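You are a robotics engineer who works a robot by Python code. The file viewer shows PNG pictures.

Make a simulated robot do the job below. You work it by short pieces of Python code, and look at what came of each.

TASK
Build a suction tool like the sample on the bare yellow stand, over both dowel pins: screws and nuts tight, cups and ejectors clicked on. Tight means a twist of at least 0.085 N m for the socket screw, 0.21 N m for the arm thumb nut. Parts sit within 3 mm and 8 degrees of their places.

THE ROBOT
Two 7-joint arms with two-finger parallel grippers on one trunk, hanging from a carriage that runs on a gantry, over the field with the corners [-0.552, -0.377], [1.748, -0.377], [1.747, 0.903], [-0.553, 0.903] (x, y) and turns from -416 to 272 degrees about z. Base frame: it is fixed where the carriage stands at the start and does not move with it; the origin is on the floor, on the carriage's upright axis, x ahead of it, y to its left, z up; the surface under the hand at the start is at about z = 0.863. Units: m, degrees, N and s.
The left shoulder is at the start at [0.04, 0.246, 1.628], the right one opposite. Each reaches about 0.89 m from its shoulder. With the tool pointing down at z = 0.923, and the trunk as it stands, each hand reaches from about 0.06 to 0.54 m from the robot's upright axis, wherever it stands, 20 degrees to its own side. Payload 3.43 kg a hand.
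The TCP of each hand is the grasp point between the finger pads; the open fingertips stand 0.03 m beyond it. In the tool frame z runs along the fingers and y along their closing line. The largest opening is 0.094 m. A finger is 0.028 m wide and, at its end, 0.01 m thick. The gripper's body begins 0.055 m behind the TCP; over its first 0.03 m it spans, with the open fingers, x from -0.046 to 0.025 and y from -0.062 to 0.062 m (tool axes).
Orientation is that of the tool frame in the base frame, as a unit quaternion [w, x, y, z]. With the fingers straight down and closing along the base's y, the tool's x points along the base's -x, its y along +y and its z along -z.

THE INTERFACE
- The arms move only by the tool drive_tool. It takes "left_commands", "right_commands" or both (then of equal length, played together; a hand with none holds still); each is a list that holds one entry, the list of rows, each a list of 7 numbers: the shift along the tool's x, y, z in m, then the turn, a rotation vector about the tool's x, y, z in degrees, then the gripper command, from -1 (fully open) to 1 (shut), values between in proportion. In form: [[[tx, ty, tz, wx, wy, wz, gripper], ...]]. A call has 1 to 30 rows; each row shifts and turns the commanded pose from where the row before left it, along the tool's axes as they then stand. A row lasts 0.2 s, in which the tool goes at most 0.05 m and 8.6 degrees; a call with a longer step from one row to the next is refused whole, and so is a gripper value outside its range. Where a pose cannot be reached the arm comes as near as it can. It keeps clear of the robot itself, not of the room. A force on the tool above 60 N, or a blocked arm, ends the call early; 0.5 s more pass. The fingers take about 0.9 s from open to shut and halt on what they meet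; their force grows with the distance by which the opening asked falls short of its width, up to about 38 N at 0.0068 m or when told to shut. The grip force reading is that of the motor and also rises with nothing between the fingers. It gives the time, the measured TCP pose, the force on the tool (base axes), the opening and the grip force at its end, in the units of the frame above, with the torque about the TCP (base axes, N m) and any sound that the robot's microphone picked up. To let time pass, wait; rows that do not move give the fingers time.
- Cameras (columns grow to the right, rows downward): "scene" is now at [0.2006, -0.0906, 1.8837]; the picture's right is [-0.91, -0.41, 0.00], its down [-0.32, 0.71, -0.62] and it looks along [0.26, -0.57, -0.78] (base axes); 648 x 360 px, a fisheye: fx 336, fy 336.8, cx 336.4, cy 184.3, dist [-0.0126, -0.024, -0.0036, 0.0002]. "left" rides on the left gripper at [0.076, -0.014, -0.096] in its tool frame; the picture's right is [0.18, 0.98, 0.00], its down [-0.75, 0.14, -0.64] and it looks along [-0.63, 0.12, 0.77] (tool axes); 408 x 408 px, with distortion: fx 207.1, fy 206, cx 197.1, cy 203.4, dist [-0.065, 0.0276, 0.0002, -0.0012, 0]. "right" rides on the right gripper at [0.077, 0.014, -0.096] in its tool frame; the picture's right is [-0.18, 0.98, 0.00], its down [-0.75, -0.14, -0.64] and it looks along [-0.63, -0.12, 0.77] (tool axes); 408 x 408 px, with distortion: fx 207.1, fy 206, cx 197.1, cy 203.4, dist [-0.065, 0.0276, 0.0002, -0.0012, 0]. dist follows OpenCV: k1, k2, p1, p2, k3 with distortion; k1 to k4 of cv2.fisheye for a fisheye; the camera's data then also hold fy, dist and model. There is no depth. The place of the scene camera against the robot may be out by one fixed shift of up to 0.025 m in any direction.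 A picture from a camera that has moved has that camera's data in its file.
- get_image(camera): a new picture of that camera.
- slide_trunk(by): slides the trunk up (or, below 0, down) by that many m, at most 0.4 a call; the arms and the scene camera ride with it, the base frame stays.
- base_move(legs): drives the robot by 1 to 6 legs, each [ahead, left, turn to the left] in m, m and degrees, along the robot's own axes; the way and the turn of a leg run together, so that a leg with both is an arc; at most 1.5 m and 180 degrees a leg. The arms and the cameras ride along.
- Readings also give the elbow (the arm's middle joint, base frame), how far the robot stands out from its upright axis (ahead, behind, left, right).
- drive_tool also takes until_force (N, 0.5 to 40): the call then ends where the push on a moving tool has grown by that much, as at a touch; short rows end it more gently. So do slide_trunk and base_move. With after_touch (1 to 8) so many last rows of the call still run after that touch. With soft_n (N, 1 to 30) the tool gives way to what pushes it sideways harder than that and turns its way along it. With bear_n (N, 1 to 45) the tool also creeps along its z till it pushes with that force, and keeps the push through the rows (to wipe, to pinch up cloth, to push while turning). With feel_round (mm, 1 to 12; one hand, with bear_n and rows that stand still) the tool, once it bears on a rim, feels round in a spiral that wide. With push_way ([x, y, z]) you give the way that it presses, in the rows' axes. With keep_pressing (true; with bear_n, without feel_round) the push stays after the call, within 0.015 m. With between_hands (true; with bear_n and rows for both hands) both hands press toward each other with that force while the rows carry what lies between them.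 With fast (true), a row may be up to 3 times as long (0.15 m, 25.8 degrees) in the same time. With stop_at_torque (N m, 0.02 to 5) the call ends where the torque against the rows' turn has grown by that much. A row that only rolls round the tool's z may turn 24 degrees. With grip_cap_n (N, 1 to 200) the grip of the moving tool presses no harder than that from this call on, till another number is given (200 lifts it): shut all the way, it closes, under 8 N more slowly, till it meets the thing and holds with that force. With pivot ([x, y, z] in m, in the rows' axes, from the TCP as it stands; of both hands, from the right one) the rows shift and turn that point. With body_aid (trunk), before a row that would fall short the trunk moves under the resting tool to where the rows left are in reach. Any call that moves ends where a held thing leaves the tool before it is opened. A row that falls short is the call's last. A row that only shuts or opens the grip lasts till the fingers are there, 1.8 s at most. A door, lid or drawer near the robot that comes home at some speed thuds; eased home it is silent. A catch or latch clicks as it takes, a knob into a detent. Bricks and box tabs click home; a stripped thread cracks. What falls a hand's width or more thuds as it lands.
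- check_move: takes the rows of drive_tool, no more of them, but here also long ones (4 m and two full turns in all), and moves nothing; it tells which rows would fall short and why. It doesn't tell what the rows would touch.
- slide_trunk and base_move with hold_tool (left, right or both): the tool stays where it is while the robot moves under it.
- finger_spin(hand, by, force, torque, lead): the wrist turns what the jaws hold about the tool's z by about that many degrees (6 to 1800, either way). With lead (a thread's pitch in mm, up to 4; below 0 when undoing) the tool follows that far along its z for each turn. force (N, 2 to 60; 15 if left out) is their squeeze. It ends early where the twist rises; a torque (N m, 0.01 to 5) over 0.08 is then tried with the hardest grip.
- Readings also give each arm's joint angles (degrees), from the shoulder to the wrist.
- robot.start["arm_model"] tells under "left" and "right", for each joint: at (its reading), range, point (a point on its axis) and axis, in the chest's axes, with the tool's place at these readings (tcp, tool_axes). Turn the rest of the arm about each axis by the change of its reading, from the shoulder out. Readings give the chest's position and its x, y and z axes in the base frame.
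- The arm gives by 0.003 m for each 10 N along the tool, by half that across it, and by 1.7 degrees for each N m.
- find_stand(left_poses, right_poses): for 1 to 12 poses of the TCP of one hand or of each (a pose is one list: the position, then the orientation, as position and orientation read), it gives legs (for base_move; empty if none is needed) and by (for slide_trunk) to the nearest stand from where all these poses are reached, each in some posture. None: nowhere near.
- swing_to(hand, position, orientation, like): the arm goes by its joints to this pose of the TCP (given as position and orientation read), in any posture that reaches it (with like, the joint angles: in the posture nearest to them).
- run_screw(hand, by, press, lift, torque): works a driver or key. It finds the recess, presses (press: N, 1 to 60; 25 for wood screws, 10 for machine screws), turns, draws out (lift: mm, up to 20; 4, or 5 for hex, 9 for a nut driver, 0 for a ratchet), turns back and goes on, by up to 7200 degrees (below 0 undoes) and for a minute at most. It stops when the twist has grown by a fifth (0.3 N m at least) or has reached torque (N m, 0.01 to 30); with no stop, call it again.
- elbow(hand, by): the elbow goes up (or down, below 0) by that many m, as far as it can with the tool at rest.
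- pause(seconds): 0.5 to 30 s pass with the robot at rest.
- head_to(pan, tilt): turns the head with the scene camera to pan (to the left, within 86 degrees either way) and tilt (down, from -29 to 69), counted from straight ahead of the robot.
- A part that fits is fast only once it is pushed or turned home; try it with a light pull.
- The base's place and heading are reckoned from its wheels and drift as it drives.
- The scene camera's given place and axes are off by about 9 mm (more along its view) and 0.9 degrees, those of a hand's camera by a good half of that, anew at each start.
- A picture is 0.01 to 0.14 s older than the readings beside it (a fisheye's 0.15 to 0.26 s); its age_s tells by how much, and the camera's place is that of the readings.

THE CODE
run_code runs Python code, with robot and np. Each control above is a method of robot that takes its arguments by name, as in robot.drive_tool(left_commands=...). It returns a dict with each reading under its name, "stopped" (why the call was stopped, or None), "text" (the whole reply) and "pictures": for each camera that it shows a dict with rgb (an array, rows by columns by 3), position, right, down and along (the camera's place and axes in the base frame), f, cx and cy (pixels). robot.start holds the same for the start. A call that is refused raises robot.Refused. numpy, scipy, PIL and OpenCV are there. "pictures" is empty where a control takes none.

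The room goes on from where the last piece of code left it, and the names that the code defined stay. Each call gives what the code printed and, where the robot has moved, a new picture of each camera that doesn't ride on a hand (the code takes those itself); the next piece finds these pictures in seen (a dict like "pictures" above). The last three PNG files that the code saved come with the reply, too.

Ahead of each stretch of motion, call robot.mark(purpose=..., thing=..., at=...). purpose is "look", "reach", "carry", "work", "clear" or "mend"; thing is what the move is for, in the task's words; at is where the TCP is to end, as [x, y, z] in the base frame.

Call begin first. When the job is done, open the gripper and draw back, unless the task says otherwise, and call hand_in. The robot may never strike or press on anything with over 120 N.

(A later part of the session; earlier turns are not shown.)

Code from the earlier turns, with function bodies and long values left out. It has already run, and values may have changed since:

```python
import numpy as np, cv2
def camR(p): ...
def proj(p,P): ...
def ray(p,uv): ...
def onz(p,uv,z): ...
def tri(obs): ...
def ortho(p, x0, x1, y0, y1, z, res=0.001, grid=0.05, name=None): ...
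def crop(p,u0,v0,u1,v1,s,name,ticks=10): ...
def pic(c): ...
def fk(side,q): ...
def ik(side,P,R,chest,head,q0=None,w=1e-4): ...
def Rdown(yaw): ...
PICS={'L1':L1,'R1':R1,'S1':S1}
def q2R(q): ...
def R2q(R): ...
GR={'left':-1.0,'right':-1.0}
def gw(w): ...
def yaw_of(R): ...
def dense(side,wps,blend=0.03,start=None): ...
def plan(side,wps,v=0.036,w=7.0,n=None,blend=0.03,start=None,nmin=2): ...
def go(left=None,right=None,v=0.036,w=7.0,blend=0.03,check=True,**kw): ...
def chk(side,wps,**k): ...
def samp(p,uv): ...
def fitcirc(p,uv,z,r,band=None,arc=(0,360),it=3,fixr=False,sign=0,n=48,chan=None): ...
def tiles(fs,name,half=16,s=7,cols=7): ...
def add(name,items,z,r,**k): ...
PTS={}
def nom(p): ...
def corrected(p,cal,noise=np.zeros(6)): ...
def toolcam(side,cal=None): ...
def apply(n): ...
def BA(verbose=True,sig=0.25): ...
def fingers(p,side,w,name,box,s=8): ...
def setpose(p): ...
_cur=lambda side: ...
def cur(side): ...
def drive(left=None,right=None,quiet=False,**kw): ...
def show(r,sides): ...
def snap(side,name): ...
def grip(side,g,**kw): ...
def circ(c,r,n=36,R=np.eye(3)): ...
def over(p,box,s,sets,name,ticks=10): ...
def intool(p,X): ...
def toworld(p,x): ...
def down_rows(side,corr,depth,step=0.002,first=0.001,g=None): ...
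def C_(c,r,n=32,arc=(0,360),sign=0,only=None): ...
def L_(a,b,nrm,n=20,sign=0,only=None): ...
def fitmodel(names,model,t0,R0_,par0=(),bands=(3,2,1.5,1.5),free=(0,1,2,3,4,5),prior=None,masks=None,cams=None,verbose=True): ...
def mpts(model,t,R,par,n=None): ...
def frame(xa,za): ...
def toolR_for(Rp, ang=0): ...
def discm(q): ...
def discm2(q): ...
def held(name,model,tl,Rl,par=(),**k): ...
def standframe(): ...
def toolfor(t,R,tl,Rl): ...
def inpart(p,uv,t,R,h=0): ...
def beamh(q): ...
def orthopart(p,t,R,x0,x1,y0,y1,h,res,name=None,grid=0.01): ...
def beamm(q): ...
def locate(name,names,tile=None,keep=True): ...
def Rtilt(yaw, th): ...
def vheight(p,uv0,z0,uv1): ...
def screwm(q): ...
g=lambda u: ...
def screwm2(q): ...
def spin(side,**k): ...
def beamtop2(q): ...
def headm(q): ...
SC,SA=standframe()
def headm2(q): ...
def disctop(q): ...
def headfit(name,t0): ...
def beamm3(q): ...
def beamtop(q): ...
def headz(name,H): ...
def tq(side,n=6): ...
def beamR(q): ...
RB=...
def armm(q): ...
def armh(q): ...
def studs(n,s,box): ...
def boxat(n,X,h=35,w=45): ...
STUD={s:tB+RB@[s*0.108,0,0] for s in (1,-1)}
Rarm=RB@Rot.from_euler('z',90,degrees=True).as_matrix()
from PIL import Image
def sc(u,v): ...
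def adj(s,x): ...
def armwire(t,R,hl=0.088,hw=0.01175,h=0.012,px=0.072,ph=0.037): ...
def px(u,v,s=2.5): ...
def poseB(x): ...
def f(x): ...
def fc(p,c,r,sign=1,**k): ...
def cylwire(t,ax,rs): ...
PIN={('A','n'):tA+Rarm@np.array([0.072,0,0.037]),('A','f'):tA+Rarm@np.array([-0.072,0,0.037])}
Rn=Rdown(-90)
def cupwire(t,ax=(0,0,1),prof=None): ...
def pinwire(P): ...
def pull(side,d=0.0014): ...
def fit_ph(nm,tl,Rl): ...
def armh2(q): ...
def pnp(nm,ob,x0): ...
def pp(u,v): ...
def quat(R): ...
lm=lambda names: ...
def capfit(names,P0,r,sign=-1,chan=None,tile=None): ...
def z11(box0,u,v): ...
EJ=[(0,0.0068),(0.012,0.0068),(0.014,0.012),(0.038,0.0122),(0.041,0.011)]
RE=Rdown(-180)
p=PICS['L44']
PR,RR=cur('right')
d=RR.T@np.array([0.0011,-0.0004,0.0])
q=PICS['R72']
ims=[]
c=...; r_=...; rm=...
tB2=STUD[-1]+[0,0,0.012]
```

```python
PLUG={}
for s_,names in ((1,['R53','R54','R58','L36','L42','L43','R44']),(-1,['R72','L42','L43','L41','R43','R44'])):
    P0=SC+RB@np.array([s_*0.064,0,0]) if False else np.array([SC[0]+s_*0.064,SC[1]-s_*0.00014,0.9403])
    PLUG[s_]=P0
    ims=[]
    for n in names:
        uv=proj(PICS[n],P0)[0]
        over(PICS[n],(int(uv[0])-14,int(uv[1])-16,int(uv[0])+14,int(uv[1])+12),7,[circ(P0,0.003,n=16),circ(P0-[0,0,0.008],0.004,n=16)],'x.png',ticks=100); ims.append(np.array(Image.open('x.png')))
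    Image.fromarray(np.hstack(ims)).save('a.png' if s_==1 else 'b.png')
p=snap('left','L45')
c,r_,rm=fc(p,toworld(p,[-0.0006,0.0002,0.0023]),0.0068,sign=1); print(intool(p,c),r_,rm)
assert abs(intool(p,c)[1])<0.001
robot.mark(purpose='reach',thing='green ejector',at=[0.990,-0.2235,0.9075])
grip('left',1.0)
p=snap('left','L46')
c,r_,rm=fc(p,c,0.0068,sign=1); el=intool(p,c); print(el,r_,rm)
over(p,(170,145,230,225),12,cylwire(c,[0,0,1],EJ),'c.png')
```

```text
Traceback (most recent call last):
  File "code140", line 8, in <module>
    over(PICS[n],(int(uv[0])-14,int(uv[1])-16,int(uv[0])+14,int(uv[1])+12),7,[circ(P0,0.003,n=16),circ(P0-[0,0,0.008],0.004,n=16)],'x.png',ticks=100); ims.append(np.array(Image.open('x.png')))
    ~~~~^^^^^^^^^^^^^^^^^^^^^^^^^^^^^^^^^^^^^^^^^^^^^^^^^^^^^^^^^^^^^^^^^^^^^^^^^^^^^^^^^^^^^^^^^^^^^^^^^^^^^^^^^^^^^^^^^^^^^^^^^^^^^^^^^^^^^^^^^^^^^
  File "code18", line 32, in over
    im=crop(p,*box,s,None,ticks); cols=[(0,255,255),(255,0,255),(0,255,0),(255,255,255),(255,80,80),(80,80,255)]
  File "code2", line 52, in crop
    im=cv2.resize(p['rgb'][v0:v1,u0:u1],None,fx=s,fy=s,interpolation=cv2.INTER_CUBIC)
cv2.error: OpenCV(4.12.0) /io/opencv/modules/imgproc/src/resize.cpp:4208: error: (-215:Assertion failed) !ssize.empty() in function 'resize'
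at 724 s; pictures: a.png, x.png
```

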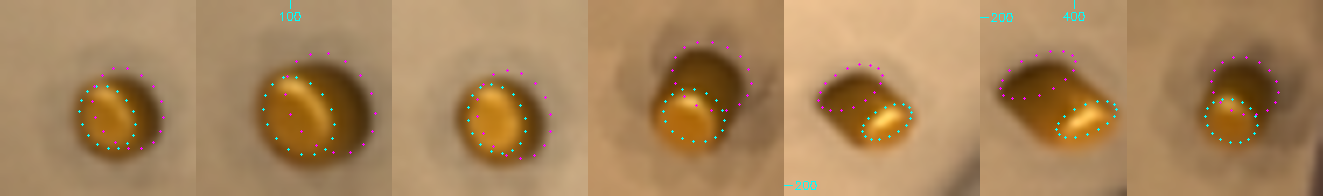

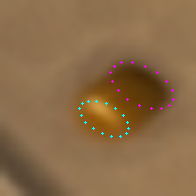

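```python
def plugc(n,P):
    p=PICS[n]; uv=proj(p,P)[0]; u,v=int(round(uv[0])),int(round(uv[1])); h=14
    if u<h or v<h or u>407-h: return None
    a=p['rgb'][v-h:v+h+1,u-h:u+h+1].astype(float)
    sat=1-a[...,2]/np.maximum(a[...,0],1)
    yy,xx=np.mgrid[-h:h+1,-h:h+1]; rr=np.hypot(xx,yy)
    bg=np.median(sat[rr>h-2]); fg=np.median(sat[rr<2.5])
    w=np.clip(((sat-bg)/(fg-bg)-0.3)/0.4,0,1)*(rr<h-1)
    return np.array([u+(w*xx).sum()/w.sum(),v+(w*yy).sum()/w.sum()])
for s_,names in ((1,['R53','R54','R58','L36','L42','R44','L41']),(-1,['R72','L42','L43','L41','R43','R49','R69','R70'])):
    P0=np.array([SC[0]+s_*0.064,SC[1],0.9362]); out=[]
    for n in names:
        uv=plugc(n,P0)
        if uv is not None: out.append(onz(PICS[n],uv,0.9362)); print(s_,n,((out[-1]-P0)*1000).round(2))
    PLUG[s_]=np.r_[np.median(out,0)[:2],0.9403]
print(PLUG)
p=snap('left','L45')
c,r_,rm=fc(p,toworld(p,[-0.0006,0.0002,0.0023]),0.0068,sign=1); print(intool(p,c),r_,rm)
assert abs(intool(p,c)[1])<0.001
robot.mark(purpose='reach',thing='green ejector',at=[0.990,-0.2235,0.9075])
grip('left',1.0)
p=snap('left','L46')
c,r_,rm=fc(p,c,0.0068,sign=1); el=intool(p,c); print(el,r_,rm)
over(p,(170,145,230,225),12,cylwire(c,[0,0,1],EJ),'c.png')
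```

```text
1 R53 [-0.39 -0.54  0.  ]
1 R54 [-0.48 -0.47  0.  ]
1 R58 [-0.75 -0.59  0.  ]
1 L36 [-0.63 -1.08  0.  ]
1 L42 [ 0.74 -1.32  0.  ]
1 R44 [-0.25 -0.53  0.  ]
1 L41 [-0.6  -1.31  0.  ]
-1 R72 [-0.1  -0.36  0.  ]
-1 L42 [-0.13 -0.54  0.  ]
-1 L43 [-0.25 -0.54  0.  ]
-1 L41 [-0.59 -0.2   0.  ]
-1 R43 [-0.6   0.02  0.  ]
-1 R49 [-0.74 -0.18  0.  ]
-1 R69 [-0.14 -0.26  0.  ]
-1 R70 [ 0.09 -0.4   0.  ]
{1: array([ 0.8619, -0.2672,  0.9403]), -1: array([ 0.7342, -0.2669,  0.9403])}
L45 pose [ 0.99   -0.223   0.9076] yaw -180.19 z [ 0.0003  0.0049 -1.    ]
[-0.0007  0.0002  0.0023] 0.006811485765080251 0.22700289975158366
t=725.2 left P [0.9894, -0.2237, 0.9073] yaw -180.3 z-axis [-0.002  0.008 -1.   ] F [-0.1, -0.2, -0.6] T [0.02, -0.01, -0.01] w 0.0223 gf 38.1 q [-17.8, 13.0, -4.3, 92.8, -35.4, -70.6, -47.2]
L46 pose [ 0.99   -0.223   0.9076] yaw -180.19 z [ 0.0003  0.0049 -1.    ]
[-0.0009  0.0003  0.0023] 0.0066007704374660015 0.13721884952030686
at 725 s; pictures: scene, c.png
```

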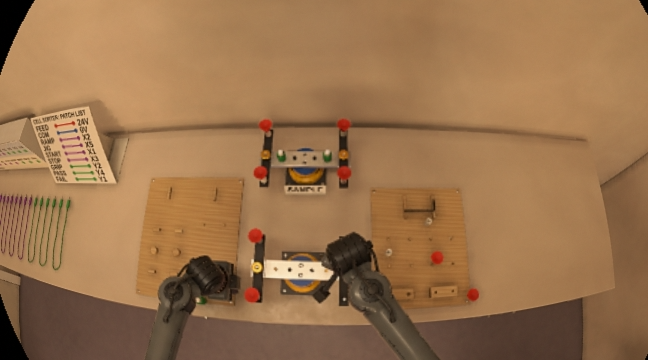

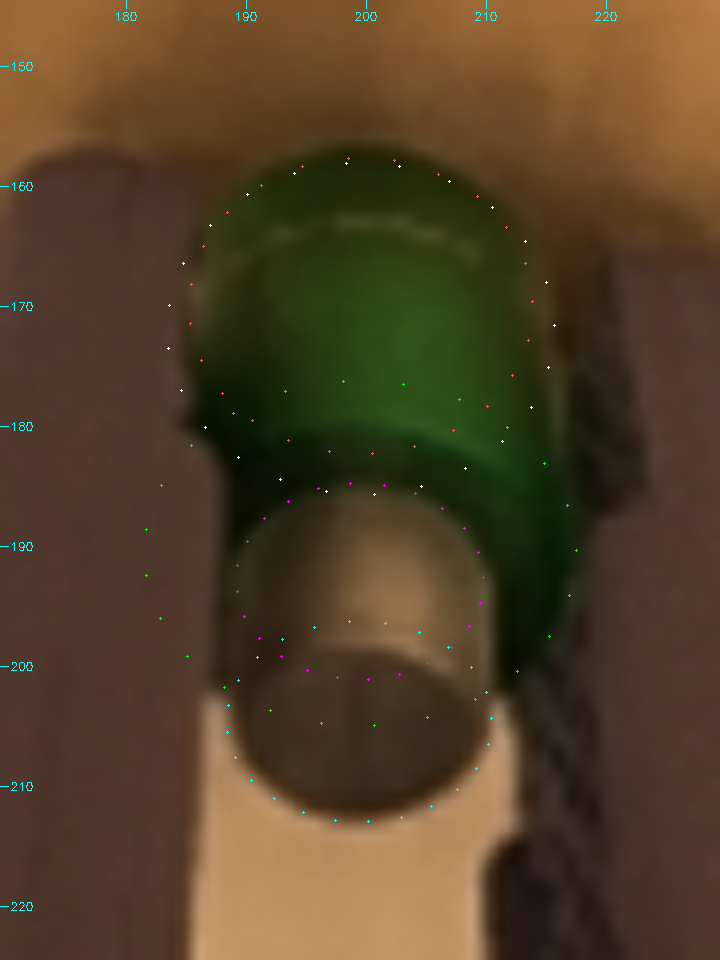

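```python
eb=np.array([-0.0011,0.0006,0.0433]); el=np.array([-0.0011,0.0003,0.0023])
PL,RL=cur('left'); PR,RR=cur('right'); Pc=PTS['sp_b']
Ph=PLUG[1]+[0,0,0.004]-RE@eb
robot.mark(purpose='carry',thing='ejector onto the brass plug (left hand); right hand to the third spacer',at=list(map(float,Ph-[0,0,0.012])))
wl=[(np.array([PL[0],PL[1],0.97]),RE),(np.array([0.965,-0.266,1.022]),RE),(np.array([Ph[0]+0.008,Ph[1],1.02]),RE),(Ph,RE)]
wr=[(PR+[0,0,0.04],RR),(np.array([Pc[0]+0.025,Pc[1]+0.01,1.01]),Rn,gw(0.032)),(np.array([Pc[0],Pc[1],0.96]),Rn),(np.array([Pc[0],Pc[1],0.9075]),Rn)]
go(left=wl,right=wr,blend=0.012)
p=snap('left','L47'); q=snap('right','R73')
Image.fromarray(p['rgb']).resize((1020,1020),Image.LANCZOS).save('a.png')
Image.fromarray(q['rgb']).resize((1020,1020),Image.LANCZOS).save('b.png')
c,r_,rm=fc(q,Pc,0.0043); print(c,r_,rm,intool(q,c))
locate('L47',['st_b1','st_b2','st_b3','st_b4'],tile='t.png',keep=False)
print(toworld(p,eb)-PLUG[1])
```

```text
t=727.5 left P [0.8625, -0.2681, 0.9866] yaw -180.1 z-axis [-0.002  0.    -1.   ] F [0.1, 0.0, -0.7] T [0.05, 0.01, 0.02] w 0.0223 gf 38.2 q [-9.7, 3.1, -13.0, 99.0, -43.5, -88.6, -32.4]
t=727.5 right P [0.5626, -0.3214, 0.9077] yaw -90.3 z-axis [-0.001 -0.001 -1.   ] F [-0.5, 0.1, -0.3] T [0.01, 0.0, -0.01] w 0.032 gf 0.1 q [-2.1, 2.6, -13.3, 78.8, -7.8, -76.1, 20.3]
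L47 pose [ 0.8612 -0.2662  0.9854] yaw -180.11 z [-0.0034  0.0015 -1.    ]
R73 pose [ 0.5645 -0.3205  0.907 ] yaw -90.24 z [-0.0044  0.0015 -1.    ]
[ 0.5658 -0.3201  0.8905] 0.004320587002000793 0.2962073701435146 [0.0004 0.0014 0.0165]
L47 located [ 0.862  -0.2667  0.9857] z [-0.0029  0.0012 -1.    ] yaw -180.09 with ['st_b3', 'st_b4'] res 0.12 shift [ 0.7 -0.4  0.3]
[-0.0011 -0.0001  0.0022]
at 727 s; pictures: scene, a.png, b.png, t.png
```

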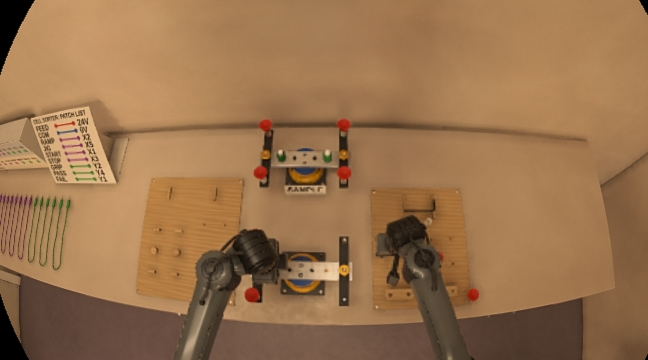

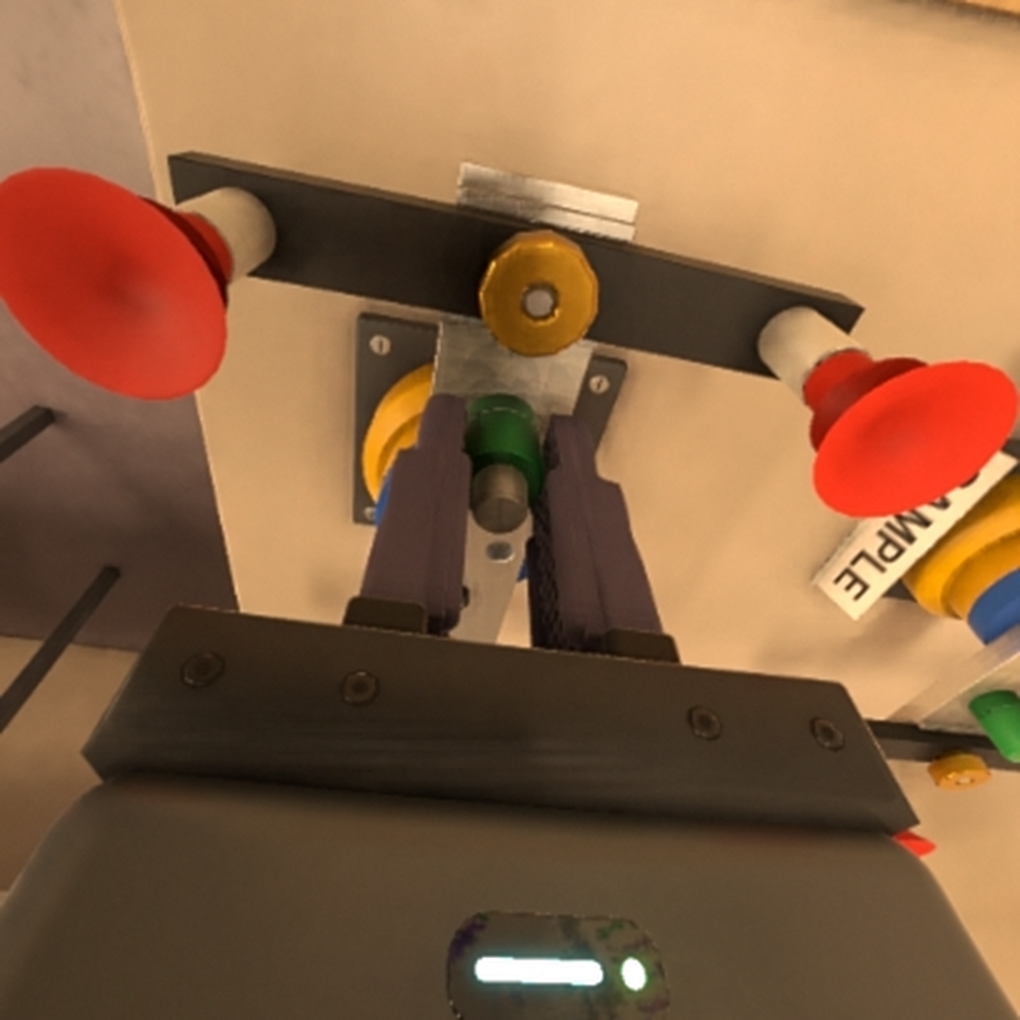

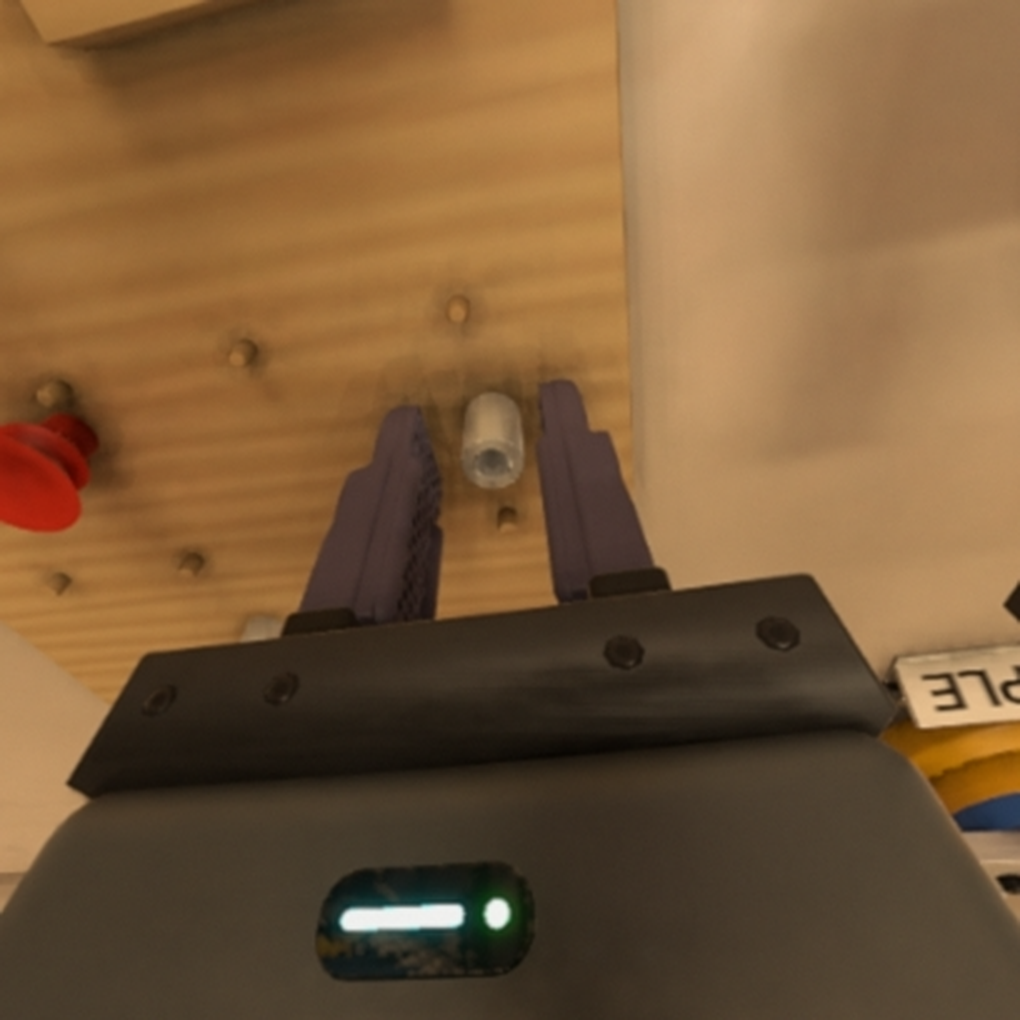

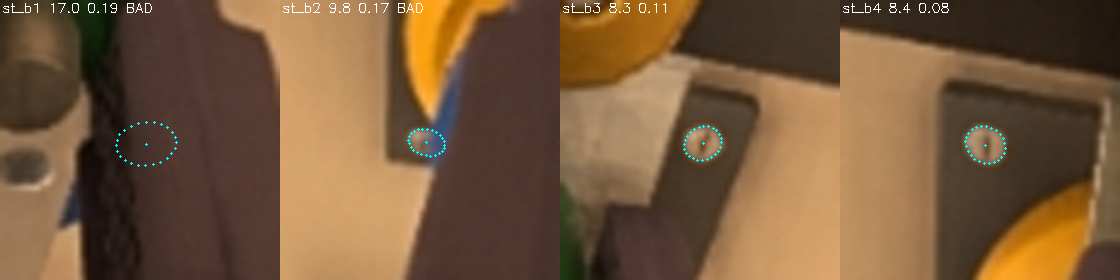

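```python
p=PICS['L47']
print(fc(p,STUD[1]+[0,0,0.0257],0.003,sign=-1), STUD[1])
for n in ('R53','R54','R58'): print(n,fc(PICS[n],STUD[1]+[0,0,0.0257],0.003,sign=-1))
print(fc(p,PTS['st_far']*[1,1,0]+[0,0,0.9323],0.005,sign=1))
c=toworld(p,el); b=toworld(p,eb); ax=(c-b)/np.linalg.norm(c-b)
over(p,(170,135,230,230),11,[np.vstack(cylwire(c,ax,EJ)),circ(PLUG[1],0.003),circ(PLUG[1]-[0,0,0.008],0.004)],'a.png')
```

```text
(array([ 0.9051, -0.2678,  0.958 ]), 0.0029838420891658336, 0.10657566912606627) [ 0.9062 -0.2667  0.9323]
R53 (array([ 0.9061, -0.2674,  0.958 ]), 0.003091553556649498, 0.029711266188025394)
R54 (array([ 0.9059, -0.2675,  0.958 ]), 0.003081560307255411, 0.07257800631031132)
R58 (array([ 0.9057, -0.2675,  0.958 ]), 0.003125616391907023, 0.04563969956149139)
(array([ 0.7985, -0.2788,  0.9323]), 0.005141939891357291, 0.1362585961644464)
at 727 s; pictures: a.png
```

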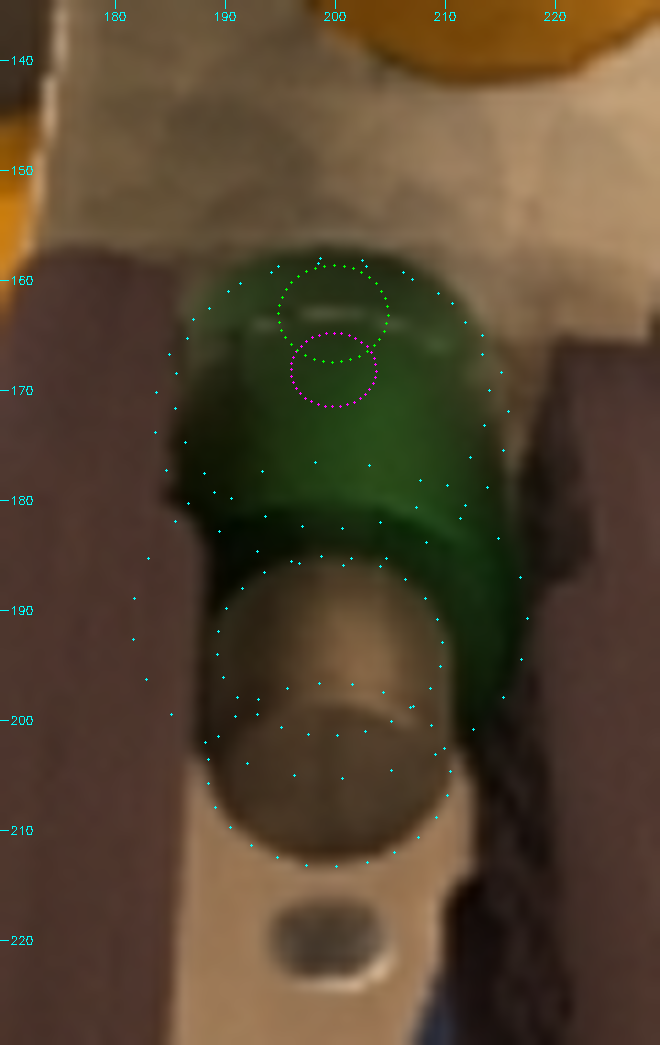

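```python
robot.mark(purpose='work',thing='ejector, press on',at=[0.8626,-0.2667,0.9756])
r=drive(left=down_rows('left',np.array([0.0006,0.0]),0.014,step=0.0015,first=0.0002),until_force=6)
heard=[l for l in r['text'].split('\n') if 'heard' in l]; print(heard)
p=snap('left','L48')
locate('L48',['st_b3','st_b4'],keep=False)
print(toworld(p,eb)-PLUG[1])
Image.fromarray(p['rgb']).resize((1020,1020),Image.LANCZOS).save('a.png')
if heard:
    robot.mark(purpose='work',thing='ejector, light pull check',at=[0.8626,-0.2667,0.977])
    pull('left',0.0012)
```

```text
t=730.2 left P [0.8618, -0.2671, 0.9739] yaw -180.2 z-axis [-0.004  0.002 -1.   ] F [-4.3, 2.2, -2.4] T [0.06, 0.06, 0.05] w 0.0223 gf 37.9 q [-8.8, 4.8, -14.8, 96.8, -42.5, -86.2, -31.5]
  stopped: stopped in row 11 (left hand): the force on the tool changed by as much as was asked; the commanded pose now lies on the row's line, as far along as the tool got | ['heard: snap', "stopped in row 11 (left hand): the force on the tool changed by as much as was asked; the commanded pose now lies on the row's line, as far along as the tool got"]
['heard: snap']
L48 pose [ 0.8623 -0.2666  0.9743] yaw -180.13 z [-0.0043  0.0042 -1.    ]
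L48 located [ 0.8618 -0.2673  0.974 ] z [-0.0045  0.0037 -1.    ] yaw -180.12 with ['st_b3', 'st_b4'] res 0.09 shift [-0.4 -0.6 -0.3]
[-0.0014 -0.0006 -0.0096]
t=731.5 left P [0.8618, -0.2671, 0.9739] yaw -180.2 z-axis [-0.004  0.002 -1.   ] F [-4.9, 1.8, -4.6] T [0.08, 0.2, 0.05] w 0.0223 gf 38.3 q [-8.7, 4.7, -14.7, 96.8, -42.5, -86.3, -31.6]
['left_mean force: [-4.86, 0.92, -5.39]']
at 732 s; pictures: scene, a.png
```

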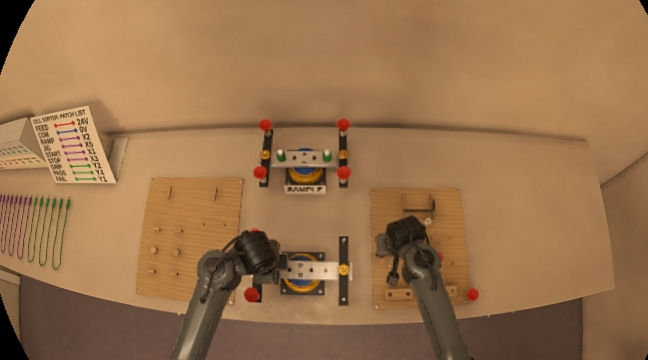

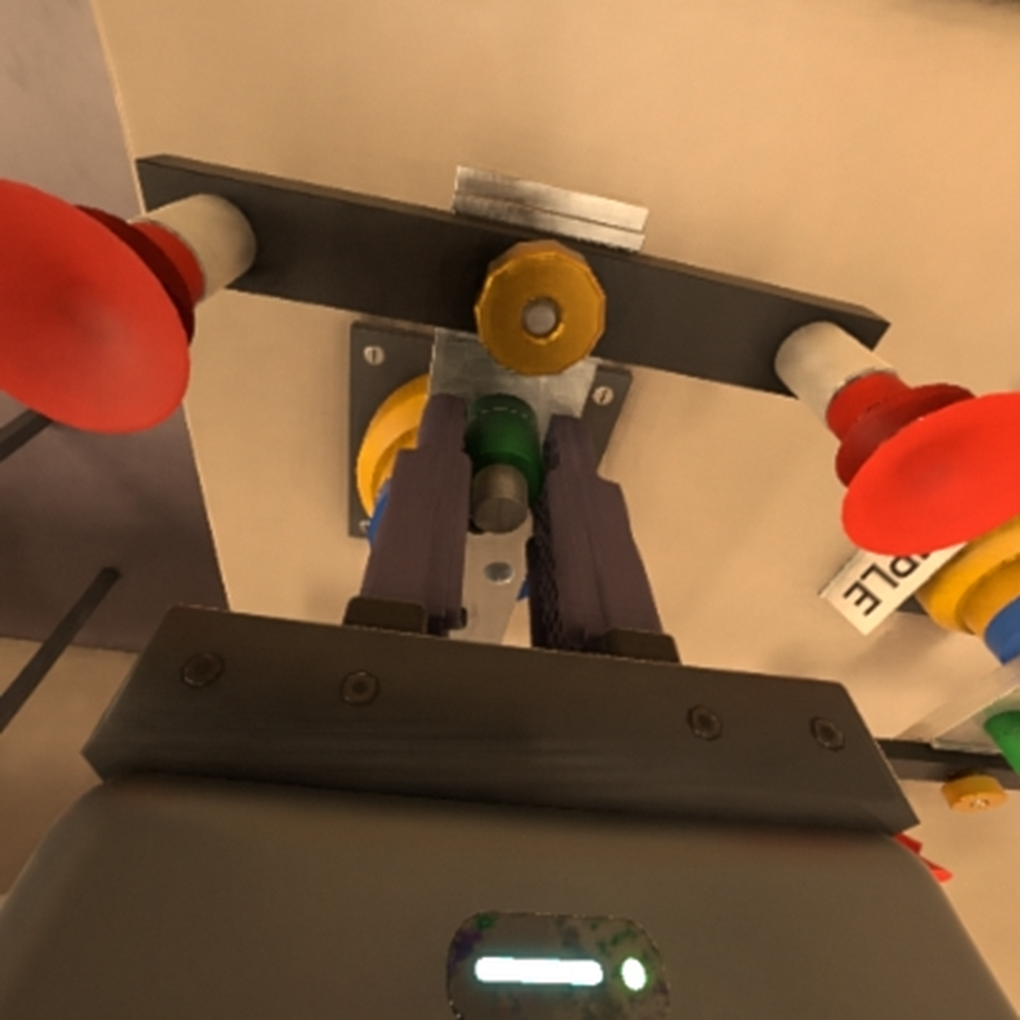

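```python
robot.mark(purpose='clear',thing='ejector on the beam (left hand); right hand grips the third spacer',at=[0.862,-0.267,1.02])
drive(left=[[0,0,0,0,0,0,gw(0.038)]]*2,right=[[0.0003,0.0012,0,0,0,0,gw(0.024)],[0,0,0,0,0,0,gw(0.024)]],quiet=True)
grip('right',1.0)
q=snap('right','R74')
c,r_,rm=fc(q,toworld(q,[0,0,0.0168]),0.0043); sl=intool(q,c)-[0.0003,0.0002,0]; print(sl,r_,rm)
over(q,(170,145,220,210),10,cylwire(toworld(q,sl),[0,0,1],[(0,0.0043),(0,0.0082),(0.026,0.0082)]),'c.png')
E2=onz(PICS['R49'],px(931,182),0.9048); print(E2)
ims=[]
for n,bx in (('R49',(330,45,390,95)),('L41',(358,45,408,95)),('L40',(195,0,245,50)),('L44',(85,0,165,50))):
    over(PICS[n],bx,6,cylwire(E2,[0,0,1],EJ),'x.png',ticks=20); ims.append(np.array(Image.open('x.png')))
Image.fromarray(np.hstack(ims)).save('a.png')
```

```text
t=734.1 right P [0.5651, -0.3215, 0.9074] yaw -90.3 z-axis [-0.001 -0.001 -1.   ] F [-0.3, -0.4, 0.0] T [0.04, -0.01, 0.03] w 0.0154 gf 37.6 q [-2.1, 2.6, -13.5, 78.8, -7.6, -76.0, 20.4]
R74 pose [ 0.5669 -0.3226  0.9075] yaw -90.17 z [-0.003  -0.0015 -1.    ]
[ 0.0015 -0.0006  0.0168] 0.003231739131795937 0.6079417507109093
[ 1.0814 -0.1729  0.9048]
at 734 s; pictures: scene, c.png, x.png, a.png
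```

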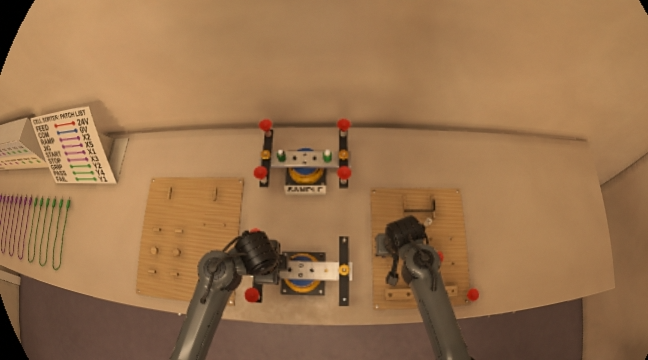

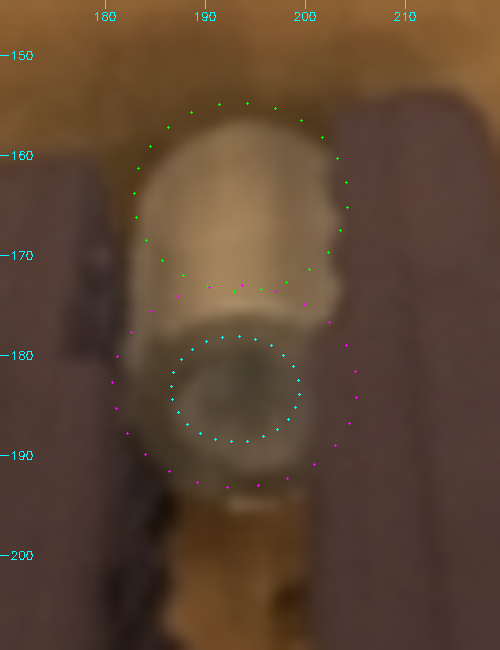

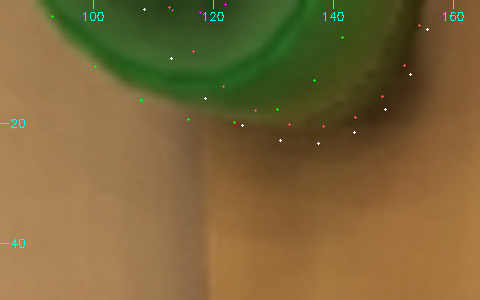

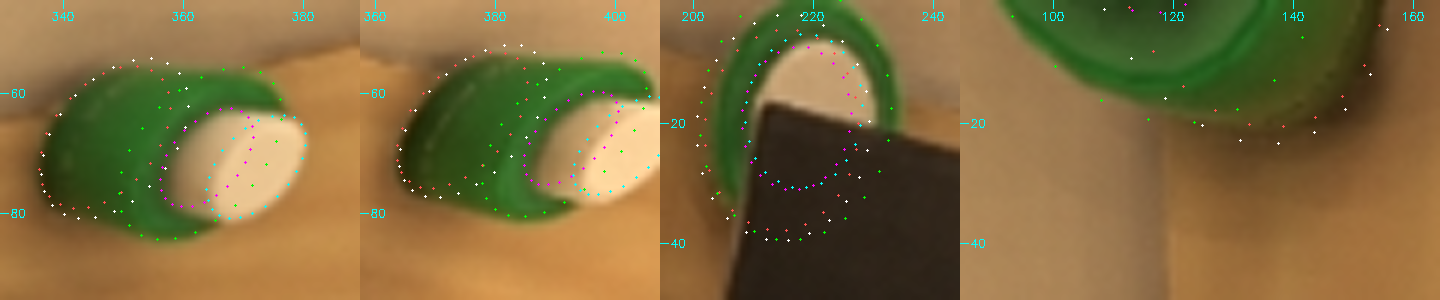

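```python
sl=np.array([0.0001,0.0001,0.0168]); E2=np.array([1.0823,-0.1732,0.9045])
tB2=STUD[-1]+[-0.0002,0.0004,0.012]
PIN[('B','n')]=tB2+Rarm@np.array([0.072,0,0.037]); PIN[('B','f')]=tB2+Rarm@np.array([-0.072,0,0.037])
PL,RL=cur('left'); PR,RR=cur('right')
Ph=PIN[('B','f')]+[0,0,0.026+0.004]-Rn@sl
robot.mark(purpose='carry',thing='spacer onto the far pin of the second arm (right hand); left hand to the second ejector',at=list(map(float,Ph-[0,0,0.041])))
wl=[(PL+[0,0,0.055],RE),(np.array([0.96,-0.255,1.03]),RE,gw(0.040)),(np.array([E2[0]-0.005,E2[1]-0.003,0.985]),RE),(np.array([E2[0],E2[1],0.95]),RE),(np.array([E2[0],E2[1],0.908]),RE)]
wr=[(PR+[0,0,0.06],RR),(np.array([0.62,-0.333,1.03]),Rn),(Ph+[-0.012,0,0.008],Rn),(Ph,Rn)]
go(left=wl,right=wr,blend=0.012)
p=snap('left','L49'); q=snap('right','R75')
Image.fromarray(p['rgb']).resize((1020,1020),Image.LANCZOS).save('a.png')
c,r_,rm=fc(p,E2,0.0068,sign=1); print('ej2',intool(p,c),r_,rm)
locate('R75',['st_b1','st_b2','st_b3','sp_a','blkh1'],tile='t.png',keep=False)
c=toworld(q,sl); ax=-q['TR'][:,2]; print(c-ax*0.026-PIN[('B','f')])
over(q,(170,125,220,200),12,[np.vstack(cylwire(c,ax,[(0,0.0043),(0,0.0082),(0.026,0.0082)])),np.vstack(cylwire(PIN[('B','f')],[0,0,1],[(0,0.0025),(0.002,0.004),(0.037,0.004)]))],'b.png')
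```

```text
t=737.0 left P [1.0827, -0.175, 0.9114] yaw -179.8 z-axis [ 0.006  0.002 -1.   ] F [0.3, 0.6, -0.3] T [-0.01, 0.0, -0.02] w 0.0403 gf 0.1 q [-26.4, 7.8, 15.8, 96.7, -38.9, -68.2, -63.1]
t=737.0 right P [0.6888, -0.3365, 1.0282] yaw -90.3 z-axis [-0.001 -0.001 -1.   ] F [-0.1, -0.5, -0.3] T [0.0, 0.01, -0.01] w 0.0154 gf 38.1 q [3.2, -1.8, -28.3, 91.3, -3.6, -95.1, 31.3]
L49 pose [ 1.0831 -0.1739  0.9123] yaw -179.82 z [ 0.0043 -0.0002 -1.    ]
R75 pose [ 0.6898 -0.3368  1.028 ] yaw -90.25 z [-0.0052 -0.0004 -1.    ]
ej2 [-0.0024 -0.0005  0.0078] 0.007231449296393491 0.5860704137918054
R75 located [ 0.6901 -0.3365  1.0284] z [-0.0049 -0.0002 -1.    ] yaw -90.24 with ['st_b1', 'st_b3', 'sp_a'] res 0.18 shift [0.3 0.3 0.4]
[-0.0001  0.0015  0.0043]
at 737 s; pictures: scene, a.png, t.png, b.png
```

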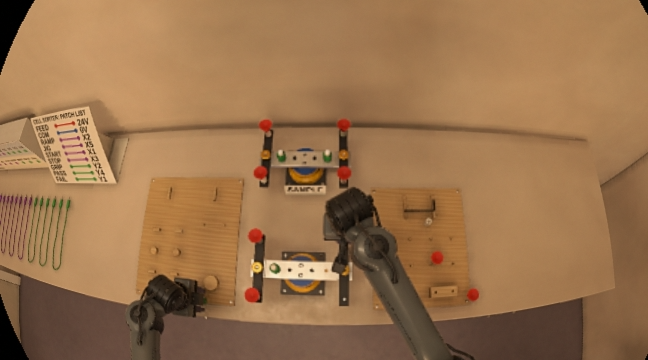

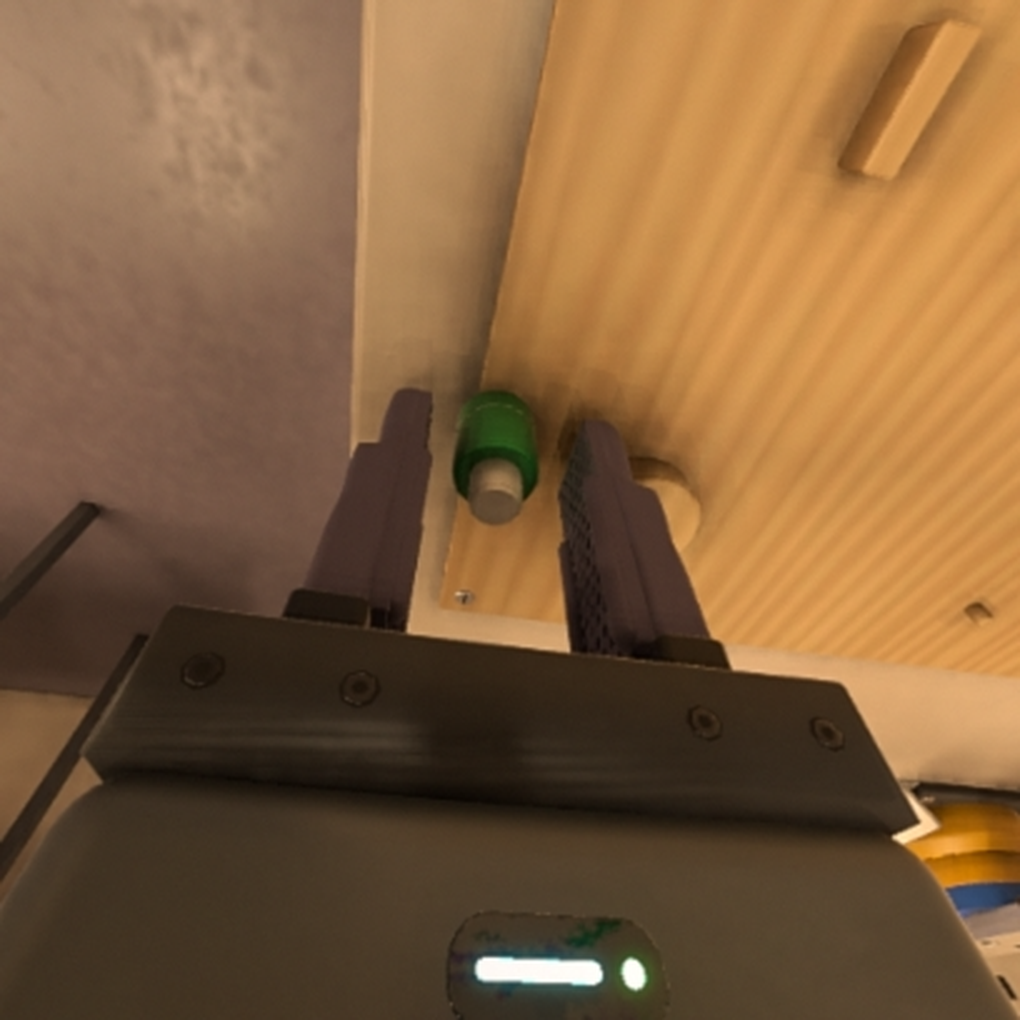

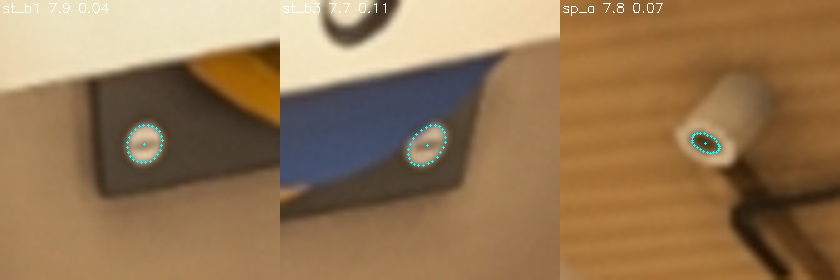

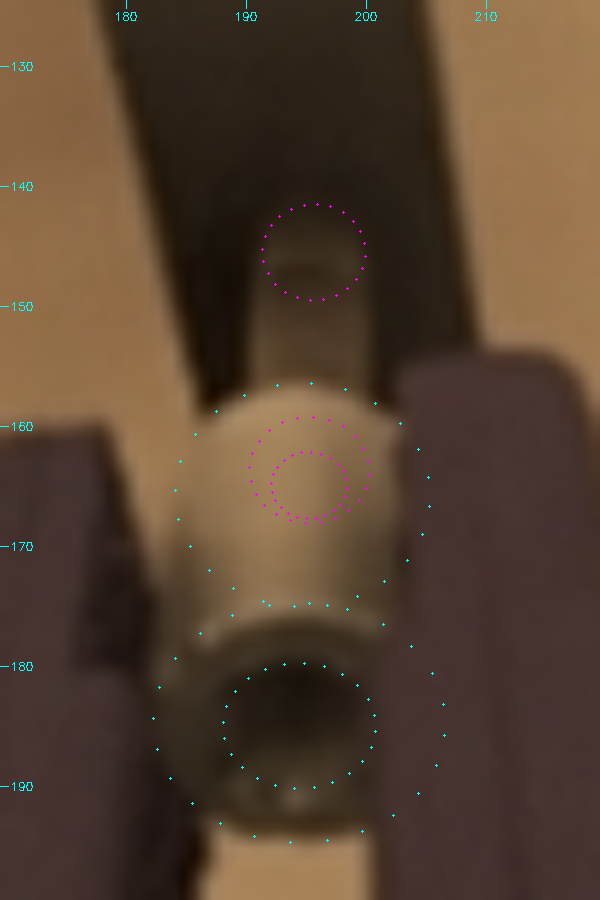

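```python
r=drive(right=down_rows('right',np.array([0.0002,-0.0015]),0.045,step=0.003,first=0.0005),until_force=4)
q=snap('right','R76')
locate('R76',['st_b1','st_b3','sp_a'],keep=False)
c=toworld(q,sl); print(c,c-PIN[('B','f')])
Image.fromarray(q['rgb']).resize((1020,1020),Image.LANCZOS).save('a.png')
assert c[2]<0.972
robot.mark(purpose='reach',thing='second green ejector (left hand); right hand lets go of the spacer',at=[1.082,-0.173,0.9075])
drive(left=[[-0.0011,-0.0010,0.004,0,0,0,gw(0.032)],[0,0,0,0,0,0,gw(0.032)]],right=[[0,0,0,0,0,0,gw(0.032)]]*2,quiet=True)
p=snap('left','L50')
ims=[]
for n in ('L45','L50'):
    over(PICS[n],(170,145,230,225),9,cylwire(toworld(PICS[n],[-0.0004,0.0003,0.0023]),[0,0,1],EJ),'x.png'); ims.append(np.array(Image.open('x.png')))
Image.fromarray(np.hstack(ims)).save('b.png')
```

```text
t=739.9 right P [0.6894, -0.3377, 0.9975] yaw -90.3 z-axis [-0.001  0.001 -1.   ] F [0.4, 2.6, -0.6] T [0.03, 0.0, -0.01] w 0.0154 gf 38.0 q [3.7, -1.9, -28.5, 86.1, -3.4, -90.4, 31.3]
  stopped: stopped in row 12 (right hand): the force on the tool changed by as much as was asked; the commanded pose now lies on the row's line, as far along as the tool got | ["stopped in row 12 (right hand): the force on the tool changed by as much as was asked; the commanded pose now lies on the row's line, as far along as the tool got"]
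R76 pose [ 0.6897 -0.3374  0.9978] yaw -90.31 z [-0.0038  0.0025 -1.    ]
R76 located [ 0.69   -0.3375  0.9989] z [-0.004   0.0019 -1.    ] yaw -90.32 with ['st_b1', 'st_b3', 'sp_a'] res 0.09 shift [ 0.3 -0.   1.1]
[ 0.69   -0.3373  0.9821] [-0.      0.0006  0.0008]
Traceback (most recent call last):
  File "code147", line 6, in <module>
    assert c[2]<0.972
           ^^^^^^^^^^
AssertionError
at 740 s; pictures: scene, a.png
```

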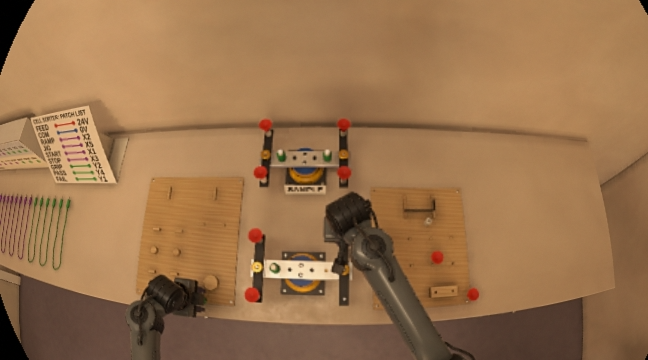

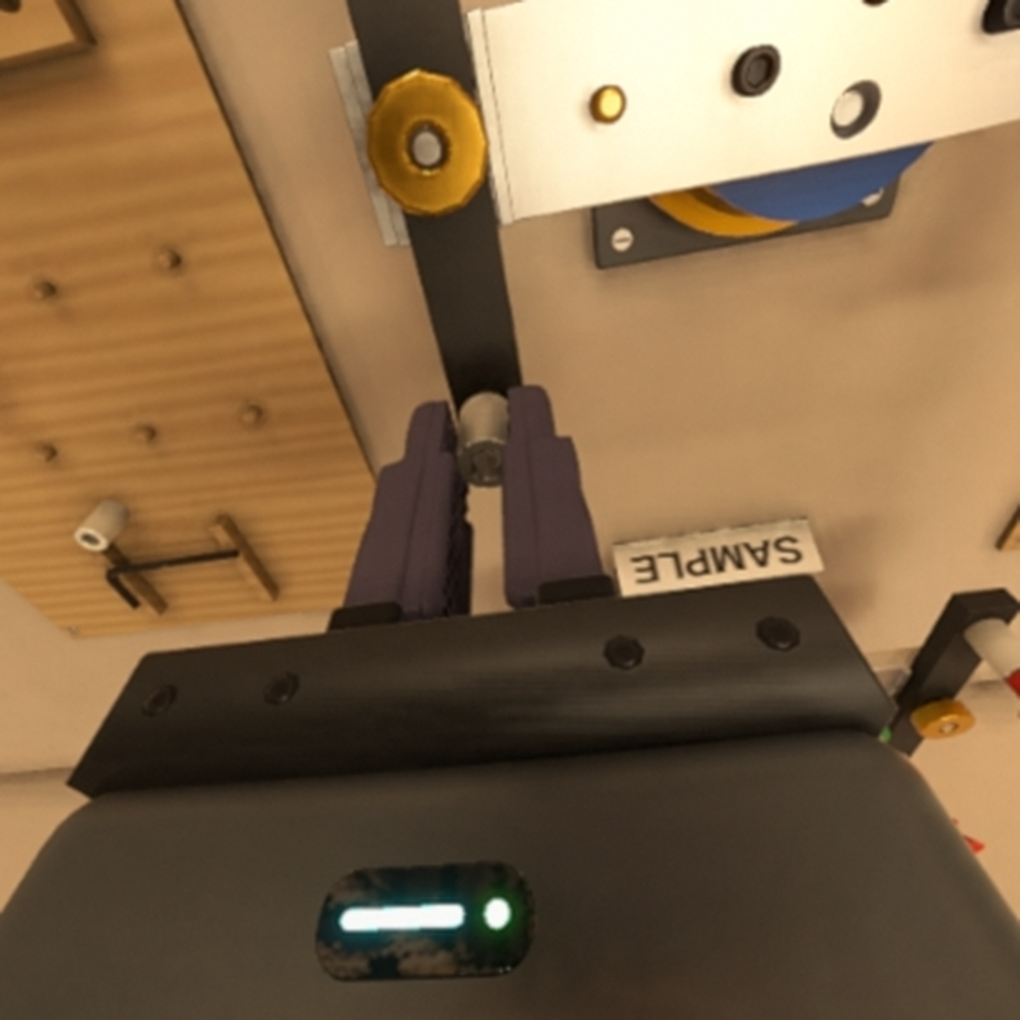

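```python
r=drive(right=down_rows('right',np.array([0.0,0.0005]),0.0145,step=0.003,first=0.001),until_force=6)
q=snap('right','R77')
locate('R77',['st_b1','sp_a'],keep=False)
c=toworld(q,sl); print(c,c-PIN[('B','f')])
Image.fromarray(q['rgb']).resize((1020,1020),Image.LANCZOS).save('a.png')
assert c[2]<0.972
robot.mark(purpose='reach',thing='second green ejector (left hand); right hand lets go of the spacer',at=[1.082,-0.173,0.9075])
drive(left=[[-0.0011,-0.0010,0.004,0,0,0,gw(0.032)],[0,0,0,0,0,0,gw(0.032)]],right=[[0,0,0,0,0,0,gw(0.032)]]*2,quiet=True)
p=snap('left','L50')
ims=[]
for n in ('L45','L50'):
    over(PICS[n],(170,145,230,225),9,cylwire(toworld(PICS[n],[-0.0004,0.0003,0.0023]),[0,0,1],EJ),'x.png'); ims.append(np.array(Image.open('x.png')))
Image.fromarray(np.hstack(ims)).save('b.png')
```

```text
t=741.9 right P [0.6888, -0.3371, 0.9872] yaw -90.3 z-axis [-0.001 -0.001 -1.   ] F [0.2, -0.5, 0.2] T [0.0, 0.0, 0.0] w 0.0154 gf 37.7 q [3.8, -1.8, -28.7, 84.2, -3.2, -88.5, 31.3]
  stopped: stopped in row 6 (right hand): the force on the tool changed by as much as was asked; the commanded pose now lies on the row's line, as far along as the tool got | ["stopped in row 6 (right hand): the force on the tool changed by as much as was asked; the commanded pose now lies on the row's line, as far along as the tool got"]
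R77 pose [ 0.6906 -0.3373  0.9877] yaw -90.20 z [-0.0035  0.0009 -1.    ]
R77 located [ 0.6899 -0.3376  0.9877] z [-0.0036  0.0006 -1.    ] yaw -90.29 with ['st_b1', 'sp_a'] res 0.08 shift [-0.5 -0.3  0. ]
[ 0.69   -0.3375  0.9709] [-0.0001  0.0004 -0.0104]
L50 pose [ 1.0814 -0.1736  0.907 ] yaw -179.84 z [ 0.0039 -0.0005 -1.    ]
at 743 s; pictures: scene, a.png, x.png, b.png
```

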